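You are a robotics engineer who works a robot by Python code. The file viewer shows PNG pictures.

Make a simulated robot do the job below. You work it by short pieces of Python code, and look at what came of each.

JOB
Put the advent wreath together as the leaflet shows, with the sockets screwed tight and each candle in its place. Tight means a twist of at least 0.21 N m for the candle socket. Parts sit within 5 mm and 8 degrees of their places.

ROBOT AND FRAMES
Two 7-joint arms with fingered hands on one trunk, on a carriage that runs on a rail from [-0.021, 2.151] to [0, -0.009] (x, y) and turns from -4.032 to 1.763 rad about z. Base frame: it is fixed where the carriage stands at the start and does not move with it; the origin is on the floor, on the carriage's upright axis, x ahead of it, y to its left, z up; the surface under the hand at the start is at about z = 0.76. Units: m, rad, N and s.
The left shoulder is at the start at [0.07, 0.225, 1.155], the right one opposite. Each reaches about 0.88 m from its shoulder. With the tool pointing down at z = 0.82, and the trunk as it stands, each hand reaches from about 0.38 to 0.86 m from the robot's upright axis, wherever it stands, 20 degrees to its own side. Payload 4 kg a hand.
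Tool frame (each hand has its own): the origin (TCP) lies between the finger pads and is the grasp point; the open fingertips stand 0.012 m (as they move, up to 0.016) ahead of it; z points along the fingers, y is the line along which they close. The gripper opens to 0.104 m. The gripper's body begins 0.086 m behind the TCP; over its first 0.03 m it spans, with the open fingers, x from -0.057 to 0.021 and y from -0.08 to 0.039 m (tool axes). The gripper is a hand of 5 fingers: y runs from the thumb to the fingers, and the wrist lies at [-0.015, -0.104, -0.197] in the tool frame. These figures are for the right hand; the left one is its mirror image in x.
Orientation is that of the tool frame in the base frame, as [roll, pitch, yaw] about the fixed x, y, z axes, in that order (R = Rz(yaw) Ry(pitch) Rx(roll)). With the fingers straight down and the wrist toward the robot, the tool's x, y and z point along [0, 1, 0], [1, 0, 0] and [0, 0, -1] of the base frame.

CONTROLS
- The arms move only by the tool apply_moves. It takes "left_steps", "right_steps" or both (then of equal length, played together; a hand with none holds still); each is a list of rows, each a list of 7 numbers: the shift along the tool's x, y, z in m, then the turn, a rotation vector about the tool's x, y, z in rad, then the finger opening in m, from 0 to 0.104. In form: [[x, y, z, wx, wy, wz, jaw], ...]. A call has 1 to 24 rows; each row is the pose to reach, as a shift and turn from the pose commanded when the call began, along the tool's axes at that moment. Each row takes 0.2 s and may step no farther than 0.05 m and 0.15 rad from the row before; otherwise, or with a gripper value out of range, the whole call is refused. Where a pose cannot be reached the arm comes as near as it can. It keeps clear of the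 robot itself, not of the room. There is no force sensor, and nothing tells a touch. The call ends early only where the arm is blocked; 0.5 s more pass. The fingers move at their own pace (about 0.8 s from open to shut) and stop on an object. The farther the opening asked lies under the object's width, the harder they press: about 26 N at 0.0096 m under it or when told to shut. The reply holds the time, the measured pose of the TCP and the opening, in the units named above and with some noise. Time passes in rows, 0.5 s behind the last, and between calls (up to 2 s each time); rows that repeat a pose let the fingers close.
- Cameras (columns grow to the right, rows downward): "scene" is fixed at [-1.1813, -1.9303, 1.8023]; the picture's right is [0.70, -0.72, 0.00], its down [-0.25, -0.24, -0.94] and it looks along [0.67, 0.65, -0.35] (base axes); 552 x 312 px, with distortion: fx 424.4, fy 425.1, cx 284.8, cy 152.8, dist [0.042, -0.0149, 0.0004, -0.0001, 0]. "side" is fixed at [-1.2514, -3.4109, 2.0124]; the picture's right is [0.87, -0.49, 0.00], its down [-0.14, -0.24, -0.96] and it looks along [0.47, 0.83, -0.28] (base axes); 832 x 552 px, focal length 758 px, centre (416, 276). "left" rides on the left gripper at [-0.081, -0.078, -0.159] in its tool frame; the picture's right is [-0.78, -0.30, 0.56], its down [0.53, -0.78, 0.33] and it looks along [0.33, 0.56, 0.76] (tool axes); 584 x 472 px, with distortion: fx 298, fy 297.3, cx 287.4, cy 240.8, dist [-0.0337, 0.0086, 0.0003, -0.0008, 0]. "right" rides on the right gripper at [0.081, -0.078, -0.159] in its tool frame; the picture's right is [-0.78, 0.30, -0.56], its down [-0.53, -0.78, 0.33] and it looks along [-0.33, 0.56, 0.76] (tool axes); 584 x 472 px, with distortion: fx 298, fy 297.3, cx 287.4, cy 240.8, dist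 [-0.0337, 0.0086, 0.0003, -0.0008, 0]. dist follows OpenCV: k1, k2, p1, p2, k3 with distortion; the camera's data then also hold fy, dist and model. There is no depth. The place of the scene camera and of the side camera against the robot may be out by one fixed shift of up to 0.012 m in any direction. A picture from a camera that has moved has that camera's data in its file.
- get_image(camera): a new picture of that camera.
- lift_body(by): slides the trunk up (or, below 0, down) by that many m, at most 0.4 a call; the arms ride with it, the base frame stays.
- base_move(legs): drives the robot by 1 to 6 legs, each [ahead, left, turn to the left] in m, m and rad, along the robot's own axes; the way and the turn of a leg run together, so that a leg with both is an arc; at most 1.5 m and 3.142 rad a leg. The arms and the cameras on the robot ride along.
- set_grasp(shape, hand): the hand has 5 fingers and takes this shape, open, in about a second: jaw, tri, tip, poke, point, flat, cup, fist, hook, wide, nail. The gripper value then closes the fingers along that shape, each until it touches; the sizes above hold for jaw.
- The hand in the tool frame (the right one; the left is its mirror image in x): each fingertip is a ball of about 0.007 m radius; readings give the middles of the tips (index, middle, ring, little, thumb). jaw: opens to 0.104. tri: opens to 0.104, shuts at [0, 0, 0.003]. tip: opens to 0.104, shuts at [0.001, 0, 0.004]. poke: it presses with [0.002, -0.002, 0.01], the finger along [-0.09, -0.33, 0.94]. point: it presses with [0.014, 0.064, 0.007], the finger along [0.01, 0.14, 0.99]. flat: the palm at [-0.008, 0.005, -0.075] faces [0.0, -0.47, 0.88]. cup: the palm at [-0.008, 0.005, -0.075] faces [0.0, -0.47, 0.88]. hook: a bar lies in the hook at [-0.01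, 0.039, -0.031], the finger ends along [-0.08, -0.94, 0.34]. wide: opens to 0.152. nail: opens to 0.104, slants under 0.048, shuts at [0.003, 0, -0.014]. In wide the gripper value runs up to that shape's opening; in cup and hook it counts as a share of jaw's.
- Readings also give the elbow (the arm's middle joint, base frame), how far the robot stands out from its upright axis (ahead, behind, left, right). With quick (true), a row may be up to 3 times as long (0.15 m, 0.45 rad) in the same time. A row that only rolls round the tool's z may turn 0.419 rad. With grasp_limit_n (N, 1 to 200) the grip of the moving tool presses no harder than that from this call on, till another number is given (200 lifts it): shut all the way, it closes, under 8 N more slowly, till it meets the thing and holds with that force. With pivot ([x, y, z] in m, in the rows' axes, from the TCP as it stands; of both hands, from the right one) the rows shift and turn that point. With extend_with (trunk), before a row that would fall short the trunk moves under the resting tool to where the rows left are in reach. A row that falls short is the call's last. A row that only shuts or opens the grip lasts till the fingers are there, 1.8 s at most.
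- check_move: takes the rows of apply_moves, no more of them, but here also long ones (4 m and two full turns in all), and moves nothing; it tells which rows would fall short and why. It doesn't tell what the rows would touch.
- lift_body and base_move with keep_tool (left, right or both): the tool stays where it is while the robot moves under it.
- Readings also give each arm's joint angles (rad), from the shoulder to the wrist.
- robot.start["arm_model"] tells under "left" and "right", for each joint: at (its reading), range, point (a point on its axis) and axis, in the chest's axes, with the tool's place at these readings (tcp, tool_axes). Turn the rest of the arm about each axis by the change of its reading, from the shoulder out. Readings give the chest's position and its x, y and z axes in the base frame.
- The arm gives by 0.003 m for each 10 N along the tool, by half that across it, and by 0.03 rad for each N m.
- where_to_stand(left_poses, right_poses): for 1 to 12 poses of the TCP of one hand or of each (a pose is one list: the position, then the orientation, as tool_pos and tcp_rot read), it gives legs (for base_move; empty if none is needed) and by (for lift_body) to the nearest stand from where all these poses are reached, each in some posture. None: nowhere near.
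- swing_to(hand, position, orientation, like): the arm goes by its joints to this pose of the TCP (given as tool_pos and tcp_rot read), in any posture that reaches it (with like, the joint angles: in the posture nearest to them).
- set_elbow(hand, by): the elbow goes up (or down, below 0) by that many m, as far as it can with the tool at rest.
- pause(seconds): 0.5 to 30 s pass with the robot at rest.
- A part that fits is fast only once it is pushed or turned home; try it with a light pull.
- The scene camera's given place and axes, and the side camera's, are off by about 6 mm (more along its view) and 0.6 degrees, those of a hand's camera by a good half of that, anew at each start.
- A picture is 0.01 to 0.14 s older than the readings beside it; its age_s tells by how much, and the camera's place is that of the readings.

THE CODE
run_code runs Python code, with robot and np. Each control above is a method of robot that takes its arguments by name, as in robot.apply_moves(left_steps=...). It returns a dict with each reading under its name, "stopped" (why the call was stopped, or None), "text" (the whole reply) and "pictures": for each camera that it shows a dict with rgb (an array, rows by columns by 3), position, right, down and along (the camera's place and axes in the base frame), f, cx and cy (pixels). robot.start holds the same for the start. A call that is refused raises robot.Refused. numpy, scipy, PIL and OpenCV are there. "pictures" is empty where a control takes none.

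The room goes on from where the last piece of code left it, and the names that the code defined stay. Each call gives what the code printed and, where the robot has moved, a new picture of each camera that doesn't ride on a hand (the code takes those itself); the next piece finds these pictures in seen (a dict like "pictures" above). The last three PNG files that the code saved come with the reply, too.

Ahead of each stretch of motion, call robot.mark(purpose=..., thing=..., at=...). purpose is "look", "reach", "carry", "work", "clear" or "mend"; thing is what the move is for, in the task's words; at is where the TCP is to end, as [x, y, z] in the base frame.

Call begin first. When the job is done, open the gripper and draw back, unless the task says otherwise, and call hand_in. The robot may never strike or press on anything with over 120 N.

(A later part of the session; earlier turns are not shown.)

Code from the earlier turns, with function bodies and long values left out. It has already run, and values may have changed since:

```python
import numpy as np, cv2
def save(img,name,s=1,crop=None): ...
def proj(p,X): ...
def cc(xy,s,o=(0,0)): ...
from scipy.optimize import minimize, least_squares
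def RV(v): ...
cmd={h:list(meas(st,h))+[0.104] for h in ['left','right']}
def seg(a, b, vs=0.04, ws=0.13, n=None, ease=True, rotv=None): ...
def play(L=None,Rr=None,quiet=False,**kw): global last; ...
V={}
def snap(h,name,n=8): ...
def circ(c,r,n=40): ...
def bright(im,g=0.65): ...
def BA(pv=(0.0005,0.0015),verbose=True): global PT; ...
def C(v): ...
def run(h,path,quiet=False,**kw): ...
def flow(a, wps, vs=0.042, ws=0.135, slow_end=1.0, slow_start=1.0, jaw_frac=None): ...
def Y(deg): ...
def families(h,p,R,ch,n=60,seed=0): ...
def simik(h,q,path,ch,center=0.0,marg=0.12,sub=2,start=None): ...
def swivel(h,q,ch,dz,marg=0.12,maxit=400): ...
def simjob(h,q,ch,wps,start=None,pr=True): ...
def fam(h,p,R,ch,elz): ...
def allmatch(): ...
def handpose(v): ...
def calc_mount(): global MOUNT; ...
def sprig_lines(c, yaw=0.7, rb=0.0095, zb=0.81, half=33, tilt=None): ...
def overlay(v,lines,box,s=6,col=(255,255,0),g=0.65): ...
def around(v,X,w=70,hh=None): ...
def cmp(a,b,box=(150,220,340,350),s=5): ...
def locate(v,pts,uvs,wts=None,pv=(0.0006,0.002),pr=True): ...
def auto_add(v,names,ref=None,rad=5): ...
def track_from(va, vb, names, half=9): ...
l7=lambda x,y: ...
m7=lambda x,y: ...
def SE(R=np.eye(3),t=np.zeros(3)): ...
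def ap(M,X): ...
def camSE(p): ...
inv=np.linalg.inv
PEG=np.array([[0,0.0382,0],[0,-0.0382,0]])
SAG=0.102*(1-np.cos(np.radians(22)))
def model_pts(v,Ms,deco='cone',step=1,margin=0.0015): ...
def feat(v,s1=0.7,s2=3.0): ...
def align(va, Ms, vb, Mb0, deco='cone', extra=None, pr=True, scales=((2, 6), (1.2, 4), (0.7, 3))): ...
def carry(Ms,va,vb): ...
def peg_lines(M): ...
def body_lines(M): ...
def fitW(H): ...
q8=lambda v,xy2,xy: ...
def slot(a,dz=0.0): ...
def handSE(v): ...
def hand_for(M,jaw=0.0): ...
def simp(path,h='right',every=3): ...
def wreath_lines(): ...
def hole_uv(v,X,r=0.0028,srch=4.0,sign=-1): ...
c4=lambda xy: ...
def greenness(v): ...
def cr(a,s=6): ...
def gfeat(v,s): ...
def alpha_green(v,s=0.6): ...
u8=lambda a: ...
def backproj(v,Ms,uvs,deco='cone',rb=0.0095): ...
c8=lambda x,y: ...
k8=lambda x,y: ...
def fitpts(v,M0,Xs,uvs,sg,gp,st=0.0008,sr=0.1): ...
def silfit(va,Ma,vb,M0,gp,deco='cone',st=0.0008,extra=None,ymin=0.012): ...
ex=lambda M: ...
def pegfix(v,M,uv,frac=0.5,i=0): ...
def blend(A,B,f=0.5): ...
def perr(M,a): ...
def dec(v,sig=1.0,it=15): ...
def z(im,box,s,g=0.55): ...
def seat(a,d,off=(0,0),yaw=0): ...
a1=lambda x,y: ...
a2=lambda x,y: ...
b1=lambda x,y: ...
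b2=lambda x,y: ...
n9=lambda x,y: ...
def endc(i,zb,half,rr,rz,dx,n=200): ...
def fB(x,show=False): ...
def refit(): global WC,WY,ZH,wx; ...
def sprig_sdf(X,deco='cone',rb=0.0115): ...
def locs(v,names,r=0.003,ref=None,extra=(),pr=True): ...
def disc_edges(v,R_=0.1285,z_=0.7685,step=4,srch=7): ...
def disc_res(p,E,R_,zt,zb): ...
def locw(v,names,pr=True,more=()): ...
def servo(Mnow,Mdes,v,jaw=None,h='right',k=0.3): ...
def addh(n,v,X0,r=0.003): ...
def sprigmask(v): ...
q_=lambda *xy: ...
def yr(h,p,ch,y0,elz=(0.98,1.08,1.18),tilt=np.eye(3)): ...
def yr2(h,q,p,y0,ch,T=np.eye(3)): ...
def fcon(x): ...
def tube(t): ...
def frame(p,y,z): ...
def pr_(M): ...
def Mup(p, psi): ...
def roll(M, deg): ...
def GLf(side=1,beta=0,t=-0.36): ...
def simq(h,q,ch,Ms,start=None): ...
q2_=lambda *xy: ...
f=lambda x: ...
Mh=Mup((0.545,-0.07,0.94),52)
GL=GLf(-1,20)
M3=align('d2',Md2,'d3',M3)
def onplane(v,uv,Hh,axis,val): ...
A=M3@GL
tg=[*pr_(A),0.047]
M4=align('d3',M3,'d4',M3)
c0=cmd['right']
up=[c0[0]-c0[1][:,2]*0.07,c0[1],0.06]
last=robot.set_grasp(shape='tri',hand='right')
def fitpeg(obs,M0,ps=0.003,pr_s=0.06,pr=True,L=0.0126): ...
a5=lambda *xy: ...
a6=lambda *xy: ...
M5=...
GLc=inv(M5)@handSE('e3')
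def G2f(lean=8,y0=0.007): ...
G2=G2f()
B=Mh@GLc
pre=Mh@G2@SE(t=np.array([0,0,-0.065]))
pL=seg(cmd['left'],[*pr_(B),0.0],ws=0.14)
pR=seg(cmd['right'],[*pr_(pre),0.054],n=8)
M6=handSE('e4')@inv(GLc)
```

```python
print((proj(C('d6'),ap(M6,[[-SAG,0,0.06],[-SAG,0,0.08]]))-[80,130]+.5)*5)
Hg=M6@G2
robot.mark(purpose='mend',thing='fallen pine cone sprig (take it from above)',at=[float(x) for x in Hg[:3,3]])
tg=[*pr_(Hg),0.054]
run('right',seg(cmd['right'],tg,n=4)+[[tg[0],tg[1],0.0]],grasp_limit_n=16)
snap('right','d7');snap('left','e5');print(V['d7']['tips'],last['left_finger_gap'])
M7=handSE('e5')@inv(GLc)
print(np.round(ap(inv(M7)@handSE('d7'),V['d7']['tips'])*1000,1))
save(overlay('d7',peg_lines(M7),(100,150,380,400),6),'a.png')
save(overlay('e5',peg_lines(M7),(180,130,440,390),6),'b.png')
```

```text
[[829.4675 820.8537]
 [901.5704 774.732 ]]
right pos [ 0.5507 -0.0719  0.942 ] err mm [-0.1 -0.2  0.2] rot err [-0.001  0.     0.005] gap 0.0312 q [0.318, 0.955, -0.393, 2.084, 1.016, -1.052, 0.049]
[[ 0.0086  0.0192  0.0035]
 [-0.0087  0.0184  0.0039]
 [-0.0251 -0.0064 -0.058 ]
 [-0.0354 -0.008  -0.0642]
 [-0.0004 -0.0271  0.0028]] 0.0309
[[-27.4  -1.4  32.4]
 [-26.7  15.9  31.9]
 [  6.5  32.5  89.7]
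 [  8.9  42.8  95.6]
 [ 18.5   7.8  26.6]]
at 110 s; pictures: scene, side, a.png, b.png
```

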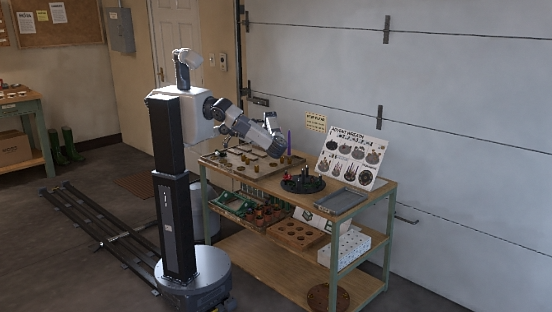

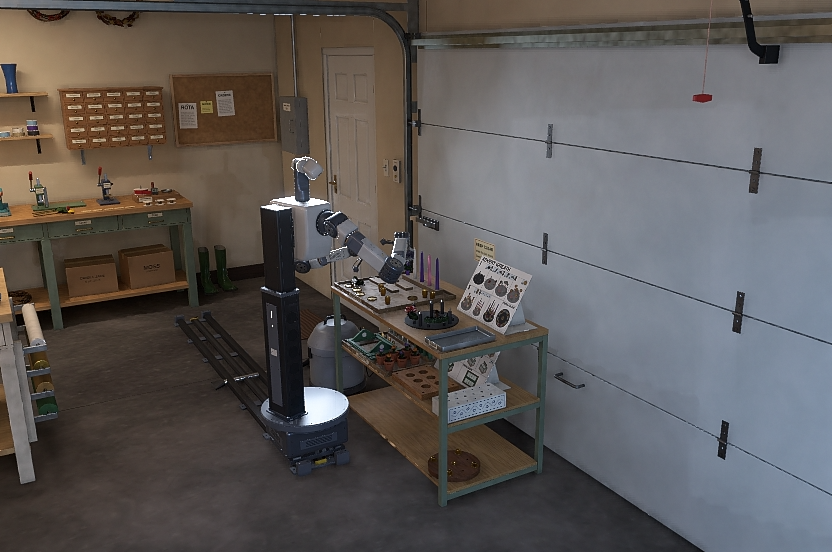

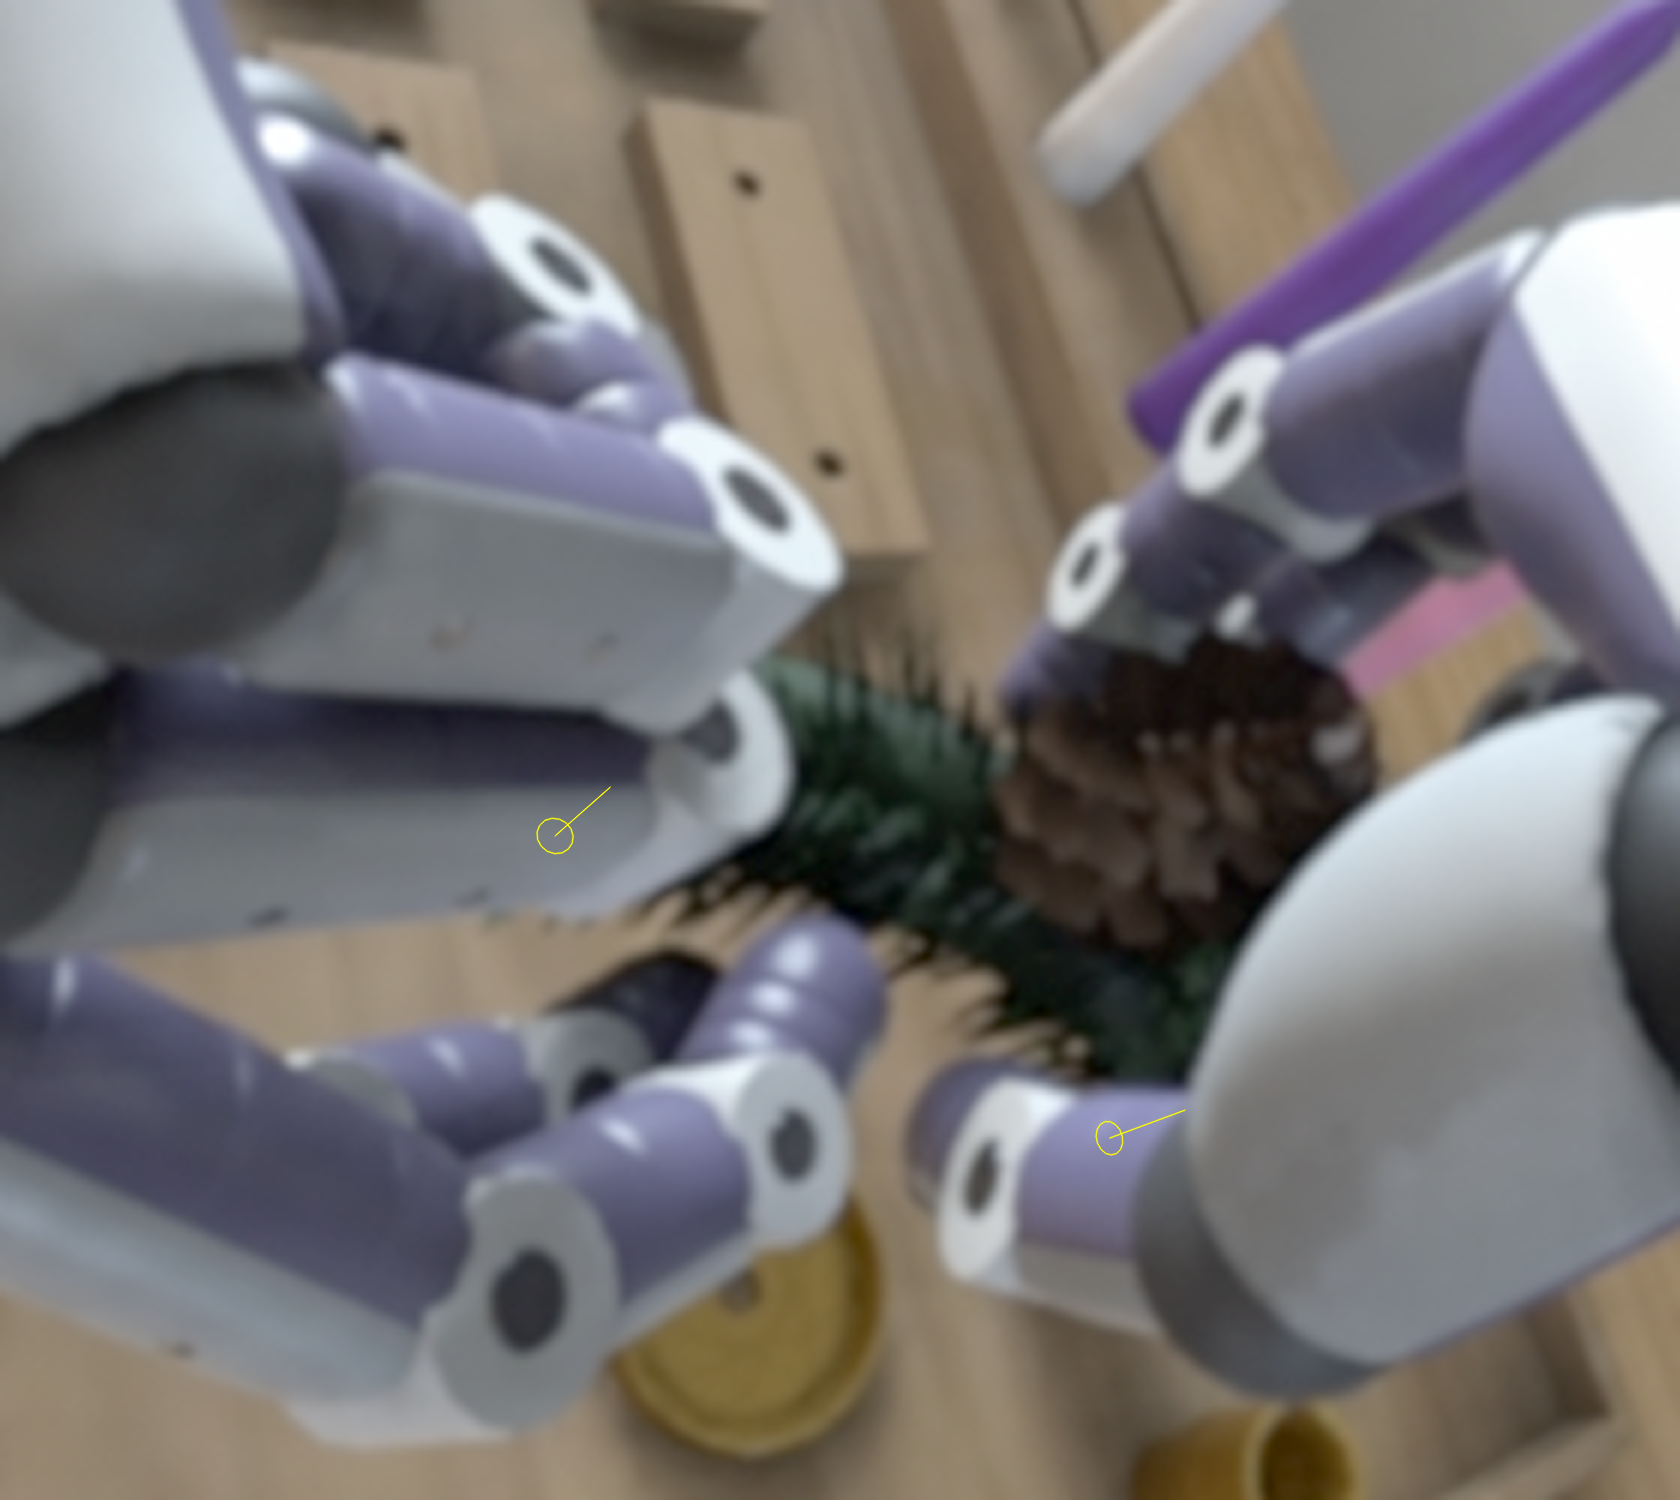

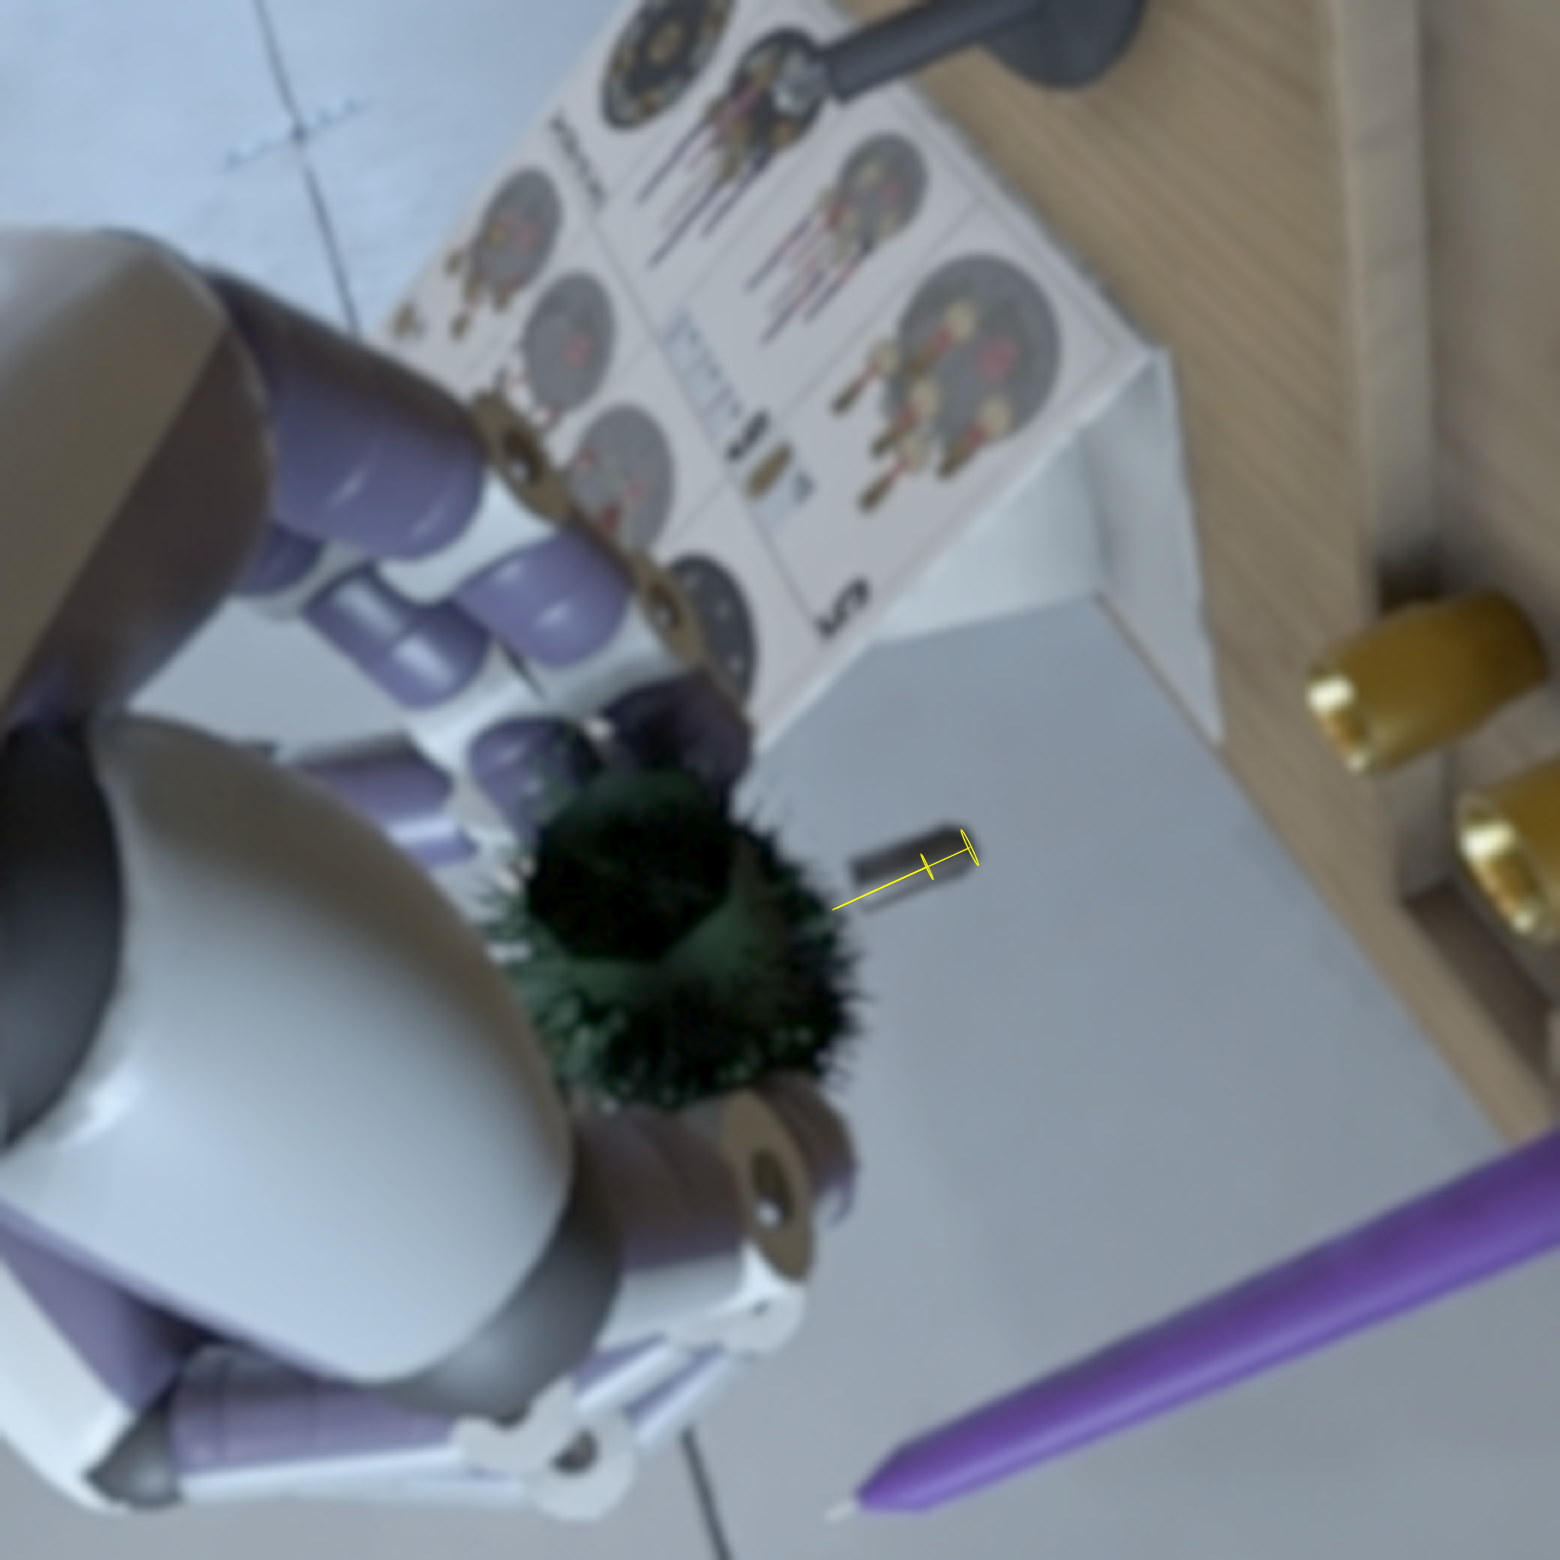

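```python
c0=cmd['left'];bk=[c0[0]-c0[1][:,2]*0.065,c0[1],0.06]
robot.mark(purpose='clear',thing='pine cone sprig (left hand lets go)',at=[float(x) for x in bk[0]])
run('left',[[c0[0],c0[1],0.05]]+seg([c0[0],c0[1],0.05],bk,n=3))
snap('right','d8',12);snap('left','e6',12);print(V['d8']['tips'],last['right_finger_gap'])
M8=M7
save(overlay('d8',peg_lines(M8)+body_lines(M8),(140,200,340,380),9,g=0.5),'a.png')
save(overlay('e6',peg_lines(M8),(260,210,400,340),12),'b.png')
save(overlay('e6',wreath_lines(),(0,0,584,472),3),'c.png')
```

```text
left pos [ 0.4497 -0.0408  0.9652] err mm [-0.7  2.1  1.5] rot err [0.001 0.005 0.008] gap 0.0602 q [0.351, 0.197, -1.012, 2.053, 0.466, -0.773, -1.396]
[[ 0.0094  0.018   0.0037]
 [-0.0086  0.0176  0.0042]
 [-0.0254 -0.0051 -0.0654]
 [-0.0361 -0.0044 -0.0699]
 [-0.0004 -0.0271  0.0028]] 0.0292
at 112 s; pictures: scene, side, a.png, b.png, c.png
```

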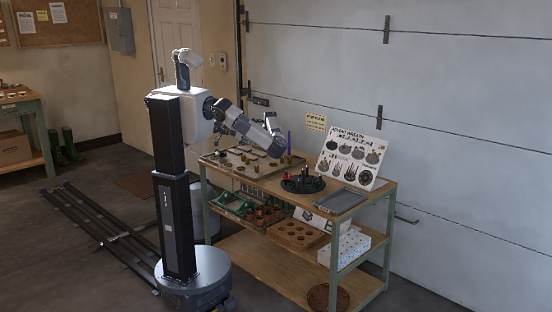

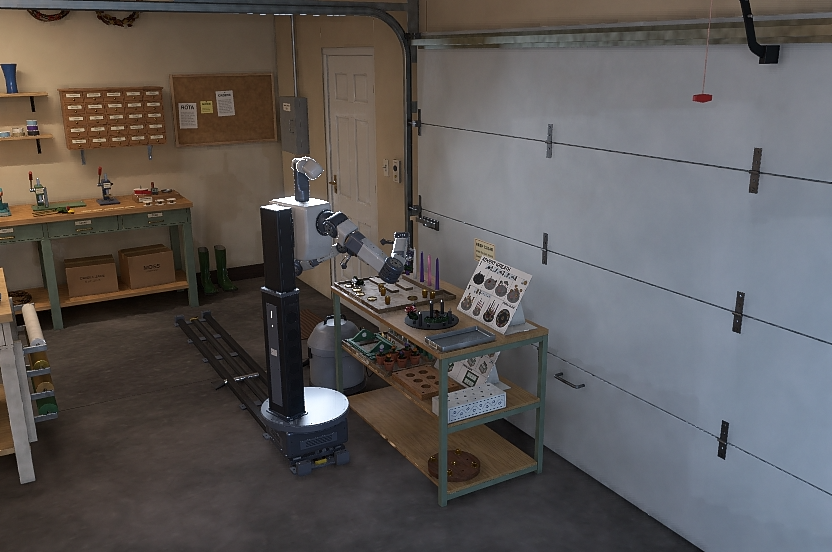

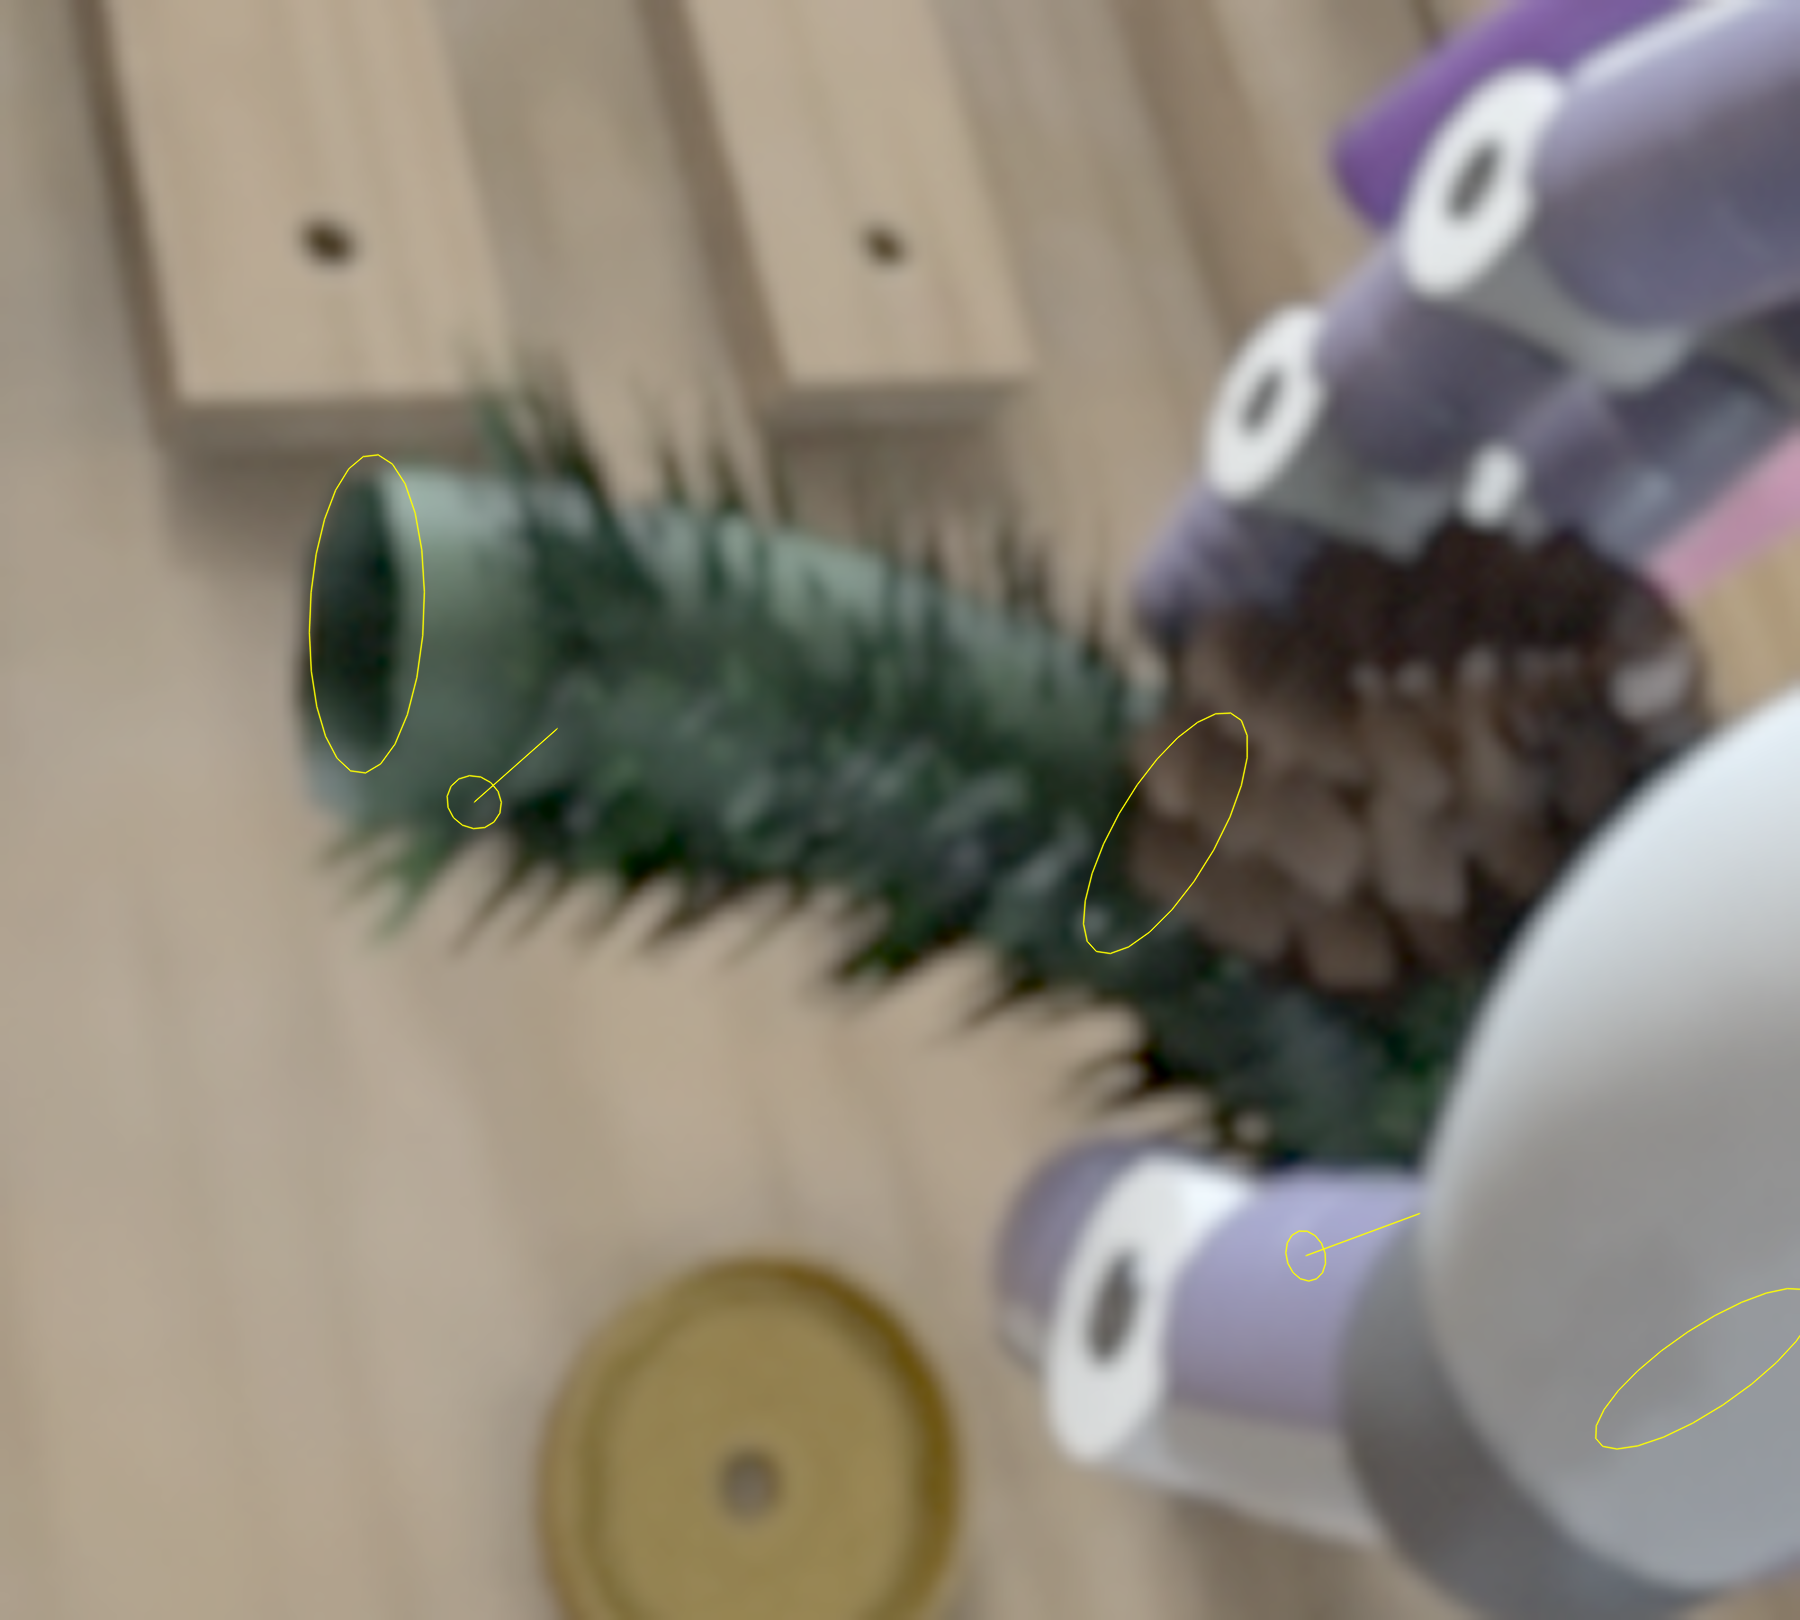

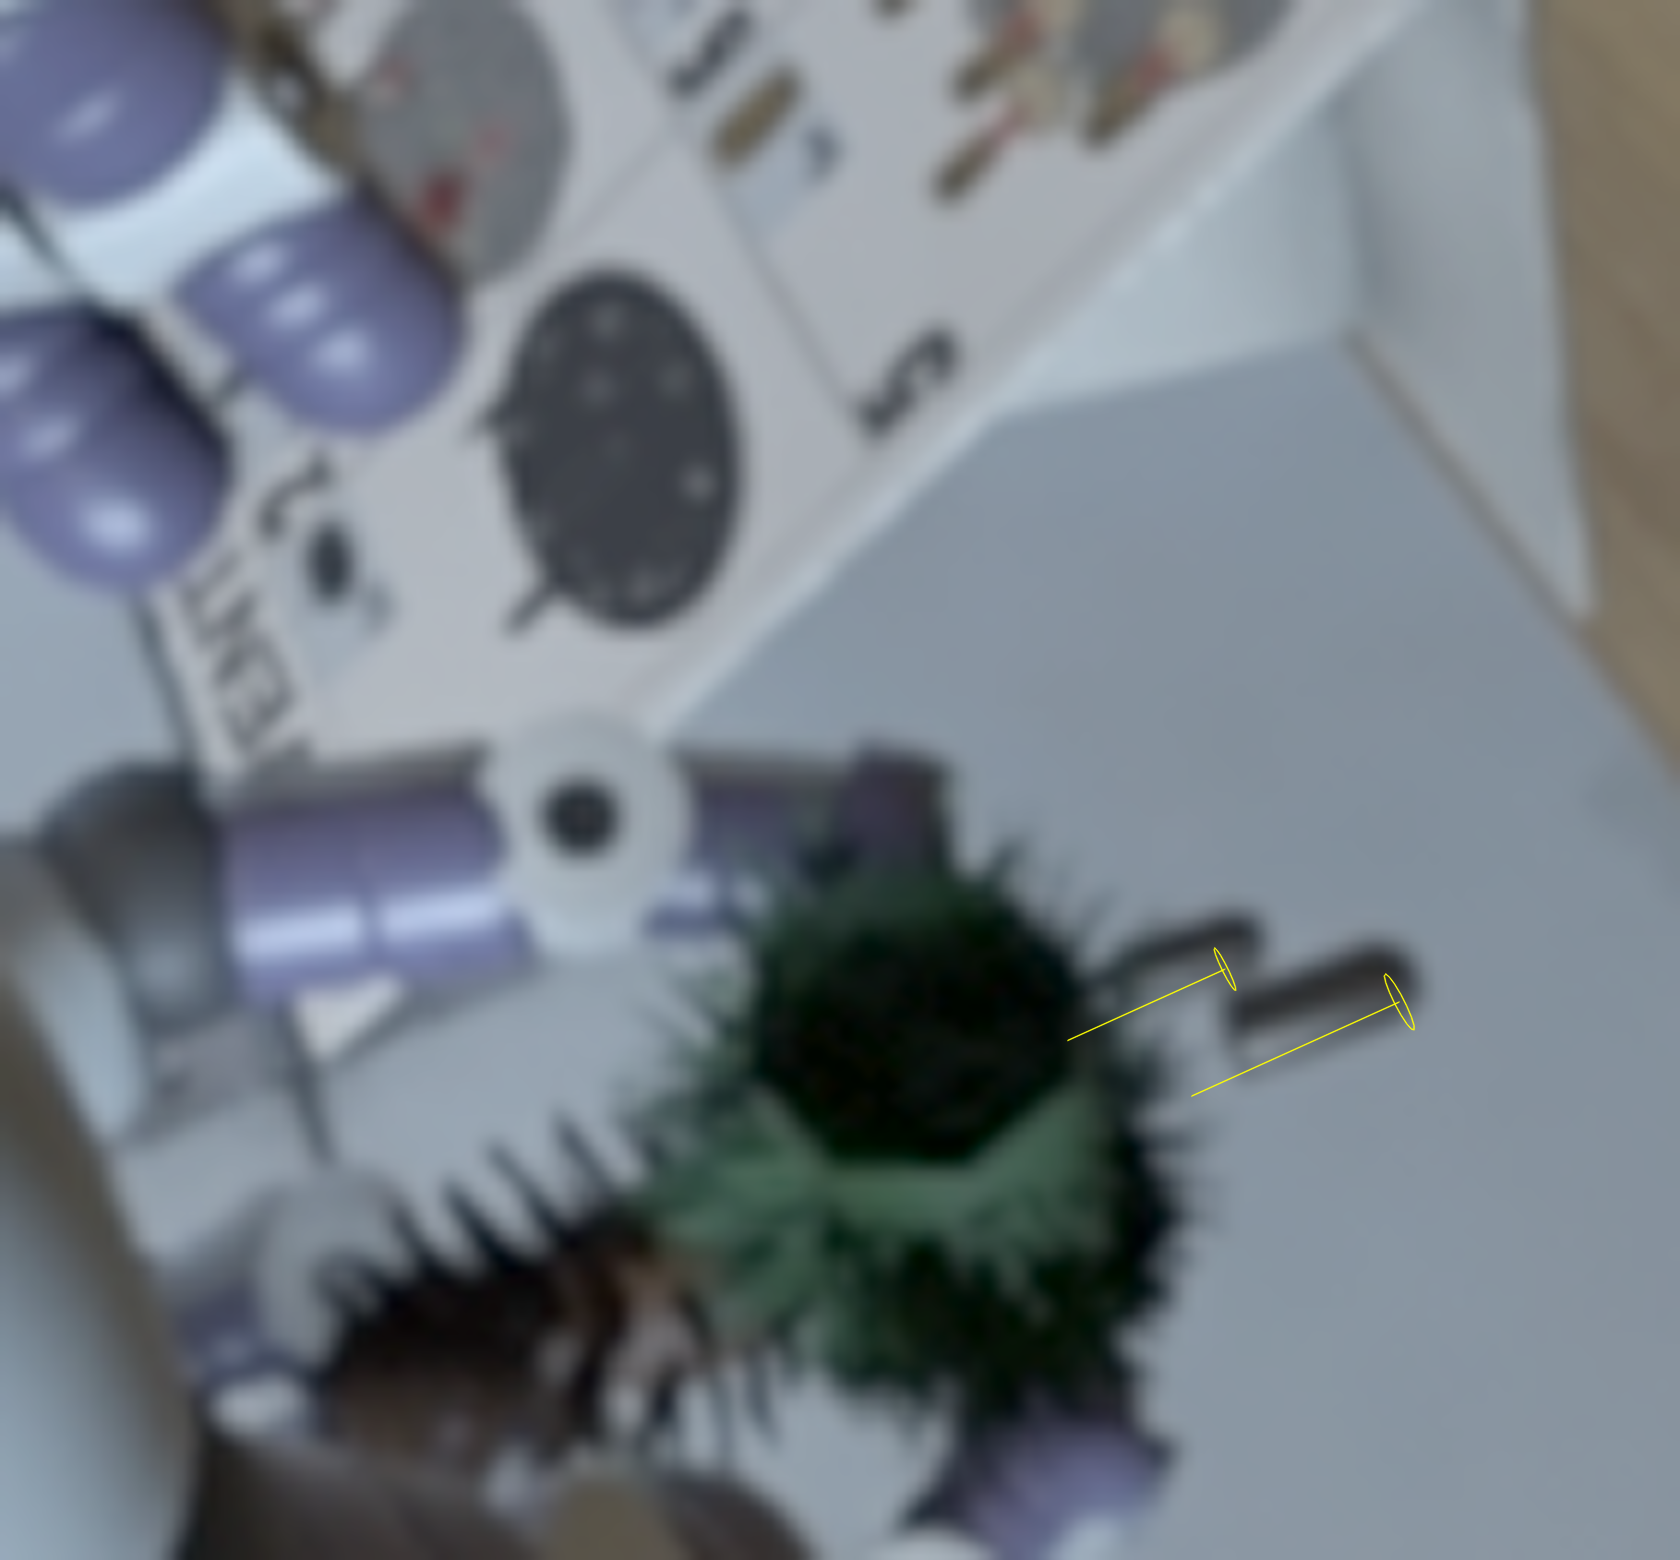

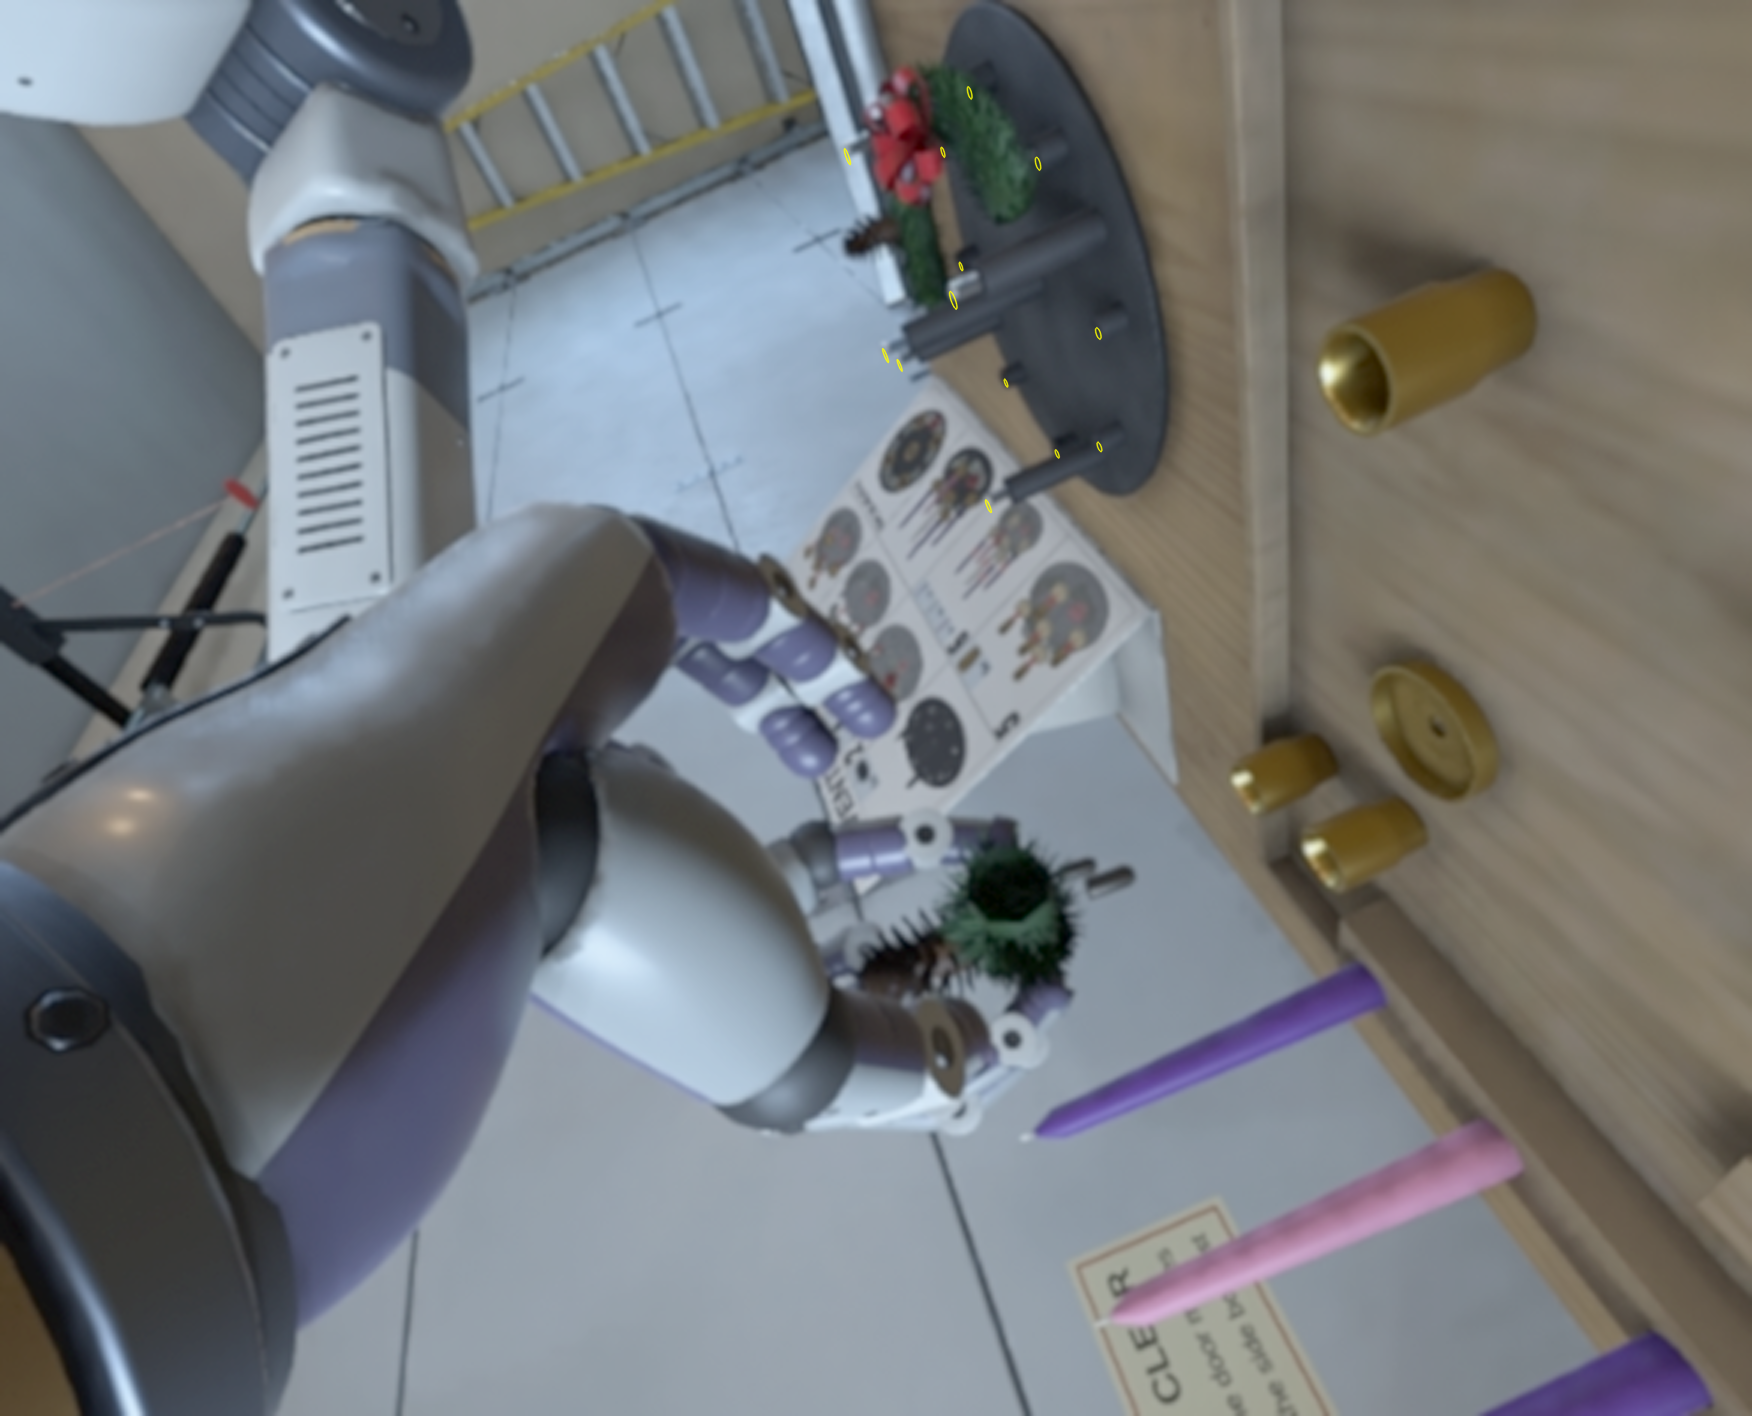

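```python
print({k:np.round(v,4).tolist() for k,v in PT.items() if not k[0] in 'fk' or k[1:].isalpha()})
print(len(PT),[k for k in PT][:200])
save(bright(V['e6']['rgb'],0.5),'a.png',10,(270,0,400,180))
im=overlay('e6',[circ(PT[k],0.002,12) for k in PT],(292,180,584,472),6);save(im,'b.png')
```

```text
{'F1': [0.4331, -0.3587, 0.7809], 'F2': [0.411, -0.4321, 0.7809], 'R1': [0.4488, -0.5023, 0.7809], 'B1': [0.5924, -0.4859, 0.781], 'B2': [0.6142, -0.413, 0.7809], 'L1': [0.5762, -0.3425, 0.781], 'L2': [0.5031, -0.3207, 0.7811], 'R2': [0.5221, -0.5242, 0.781], 'h1': [0.5606, 0.2181, 0.7833], 'h2': [0.56, 0.2946, 0.7835], 'P5': [0.5874, -0.0999, 0.772], 'P1': [0.394, 0.2688, 0.7693], 'w1': [0.7458, -0.087, 0.9747], 'w2': [0.7454, -0.0074, 0.9746], 'w3': [0.7444, 0.0729, 0.9746], 'w4': [0.7429, 0.1533, 0.9749], 'TL': [0.8604, -0.3442, 1.0242], 'BL': [0.7109, -0.3408, 0.7623], 'TR': [0.8486, -0.7645, 1.0241], 'BR': [0.6979, -0.7597, 0.7682], 'sBL': [1.0922, 0.0793, 0.872], 'sTL': [1.0939, 0.0803, 0.9974], 'sBR': [1.0952, -0.1181, 0.8722], 'e1': [0.539, 0.1953, 0.7822], 'e2': [0.5819, 0.1966, 0.7844], 'e3': [0.5394, 0.162, 0.7794], 'h3': [0.5616, 0.1396, 0.7824], 'tC': [0.512, -0.4228, 0.8625], 'tFL': [0.6014, -0.3742, 0.8409], 'tNL': [0.4643, -0.3329, 0.8418], 'tNR': [0.4226, -0.4716, 0.8412], 'tFR': [0.5607, -0.5121, 0.8384], 'lf_0': [0.7705, -0.46, 0.8772], 'lf_1': [0.8373, -0.4616, 0.9931], 'lf_2': [0.8351, -0.5622, 0.9938], 'lf_3': [0.8098, -0.5735, 0.9506], 'lf_4': [0.8262, -0.6627, 0.9822], 'lf_5': [0.8459, -0.3859, 1.0044], 'lf_6': [0.8116, -0.3883, 0.9457], 'lf_7': [0.8334, -0.601, 0.993], 'lf_8': [0.8096, -0.425, 0.9432], 'lf_9': [0.8329, -0.4276, 0.9846], 'lf_10': [0.8073, -0.5376, 0.9445], 'lf_11': [0.8122, -0.6015, 0.9556], 'lf_12': [0.8048, -0.6282, 0.9445], 'lf_13':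 [0.7994, -0.4407, 0.9256], 'lf_14': [0.7493, -0.3988, 0.8375], 'lf_15': [0.7425, -0.3708, 0.8246], 'lf_16': [0.8324, -0.5392, 0.9877], 'lf_17': [0.8082, -0.6892, 0.953], 'lf_18': [0.7499, -0.4317, 0.84], 'lf_19': [0.8028, -0.3691, 0.9291], 'lf_20': [0.7992, -0.669, 0.9366], 'lf_21': [0.7646, -0.438, 0.8659], 'lf_22': [0.8301, -0.4883, 0.9819], 'lf_23': [0.795, -0.4216, 0.9178], 'lf_24': [0.8048, -0.7399, 0.9495], 'lf_25': [0.8437, -0.3655, 0.9999], 'lf_26': [0.732, -0.3657, 0.8062], 'lf_27': [0.7446, -0.3831, 0.8286], 'lf_28': [0.7242, -0.3884, 0.7941], 'lf_29': [0.8387, -0.4084, 0.9931], 'lf_30': [0.8406, -0.5878, 1.0045], 'lf_31': [0.8344, -0.5007, 0.9898], 'lf_32': [0.756, -0.3872, 0.8487], 'lf_33': [0.8056, -0.5869, 0.9437], 'lf_34': [0.8123, -0.4973, 0.9517], 'lf_35': [0.7651, -0.4173, 0.8659], 'lf_36': [0.805, -0.7026, 0.948], 'lf_37': [0.8279, -0.6283, 0.9845], 'lf_38': [0.8064, -0.6119, 0.9463], 'lf_39': [0.8269, -0.5815, 0.9801], 'lf_40': [0.8287, -0.5206, 0.9812], 'lf_41': [0.7725, -0.4374, 0.8799], 'lf_42': [0.7406, -0.4267, 0.8235], 'lf_43': [0.7994, -0.5698, 0.9325], 'lf_44': [0.7664, -0.534, 0.8737], 'lf_45': [0.7661, -0.4752, 0.8702], 'lf_46': [0.7386, -0.4048, 0.8192], 'lf_47': [0.8016, -0.4861, 0.9326], 'lf_48': [0.7262, -0.4184, 0.7985], 'lf_49': [0.767, -0.4971, 0.8728], 'lf_50': [0.8001, -0.5267, 0.9305], 'lf_51': [0.7205, -0.51, 0.792], 'lf_52': [0.8026, -0.4561, 0.9326], 'lf_53': [0.7318, -0.4425, 0.8086], 'lf_54': [0.7167, -0.477, 0.7847], 'lf_55': [0.7744, -0.5551, 0.8884], 'lf_56': [0.7963, -0.5038, 0.9239], 'lf_57': [0.7879, -0.5525, 0.9118], 'lf_58': [0.8315, -0.4691, 0.983], 'lf_59': [0.8193, -0.5562, 0.9655], 'lf_60': [0.7729, -0.4175, 0.8796], 'lf_61': [0.7645, -0.3783, 0.8631], 'lf_62': [0.7697, -0.3991, 0.8726], 'lf_63': [0.8113, -0.4026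, 0.9456], 'lf_64': [0.8001, -0.3893, 0.9259], 'lf_65': [0.7738, -0.359, 0.8785], 'lf_66': [0.7951, -0.4716, 0.9213], 'lf_67': [0.8101, -0.4809, 0.9473], 'lf_68': [0.8231, -0.461, 0.9681], 'sg_0': [1.0957, -0.1068, 0.88], 'sg_1': [1.0947, -0.0199, 0.9679], 'sg_2': [1.0941, 0.0538, 0.9668], 'sg_3': [1.0943, 0.0206, 0.9636], 'sg_4': [1.0951, -0.0668, 0.8981], 'sg_5': [1.0942, 0.0239, 0.9275], 'sg_6': [1.0948, -0.0367, 0.8983], 'sg_7': [1.0937, 0.0645, 0.9276], 'sg_8': [1.0947, -0.0033, 0.897], 'sg_9': [1.0949, -0.0426, 0.927], 'sg_10': [1.0945, -0.0108, 0.9272], 'sg_11': [1.0944, 0.0239, 0.8987], 'sg_12': [1.0956, -0.0955, 0.8979], 'sg_13': [1.0939, 0.0585, 0.899], 'sg_14': [1.0939, 0.0704, 0.9865], 'sg_15': [1.0936, 0.071, 0.8802], 'sg_16': [1.0955, -0.0902, 0.9686], 'sg_17': [1.0944, 0.0032, 0.9688], 'sg_18': [1.095, -0.0435, 0.9611], 'sg_19': [1.0957, -0.1009, 0.9263], 'sg_20': [1.0957, -0.1069, 0.9866], 'sg_21': [1.0938, 0.0632, 0.9448], 'sg_22': [1.0953, -0.0597, 0.9621], 'sg_23': [1.0955, -0.0686, 0.978], 'sg_24': [1.0941, 0.0406, 0.9637], 'sg_25': [1.0951, -0.0408, 0.9799], 'h4': [0.6452, 0.2954, 0.7836], 'h5': [0.5623, 0.0635, 0.7832], 'h6': [0.6458, 0.2192, 0.7832], 'h7': [0.6465, 0.1406, 0.7832], 'h8': [0.647, 0.0642, 0.7832]}
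132 ['F1', 'F2', 'R1', 'B1', 'B2', 'L1', 'L2', 'R2', 'h1', 'h2', 'P5', 'P1', 'w1', 'w2', 'w3', 'w4', 'TL', 'BL', 'TR', 'BR', 'sBL', 'sTL', 'sBR', 'e1', 'e2', 'e3', 'h3', 'tC', 'tFL', 'tNL', 'tNR', 'tFR', 'lf_0', 'lf_1', 'lf_2', 'lf_3', 'lf_4', 'lf_5', 'lf_6', 'lf_7', 'lf_8', 'lf_9', 'lf_10', 'lf_11', 'lf_12', 'lf_13', 'lf_14', 'lf_15', 'lf_16', 'lf_17', 'lf_18', 'lf_19', 'lf_20', 'lf_21', 'lf_22', 'lf_23', 'lf_24', 'lf_25', 'lf_26', 'lf_27', 'lf_28', 'lf_29', 'lf_30', 'lf_31', 'lf_32', 'lf_33', 'lf_34', 'lf_35', 'lf_36', 'lf_37', 'lf_38', 'lf_39', 'lf_40', 'lf_41', 'lf_42', 'lf_43', 'lf_44', 'lf_45', 'lf_46', 'lf_47', 'lf_48', 'lf_49', 'lf_50', 'lf_51', 'lf_52', 'lf_53', 'lf_54', 'lf_55', 'lf_56', 'lf_57', 'lf_58', 'lf_59', 'lf_60', 'lf_61', 'lf_62', 'lf_63', 'lf_64', 'lf_65', 'lf_66', 'lf_67', 'lf_68', 'sg_0', 'sg_1', 'sg_2', 'sg_3', 'sg_4', 'sg_5', 'sg_6', 'sg_7', 'sg_8', 'sg_9', 'sg_10', 'sg_11', 'sg_12', 'sg_13', 'sg_14', 'sg_15', 'sg_16', 'sg_17', 'sg_18', 'sg_19', 'sg_20', 'sg_21', 'sg_22', 'sg_23', 'sg_24', 'sg_25', 'h4', 'h5', 'h6', 'h7', 'h8']
code32:19: RuntimeWarning: invalid value encountered in cast
  uv=(proj(p,L)-[box[0],box[1]]+.5)*s-.5;cv2.polylines(im,[np.round(uv*16).astype(np.int32)],False,col,1,cv2.LINE_AA,4)
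at 112 s; pictures: a.png, b.png
```

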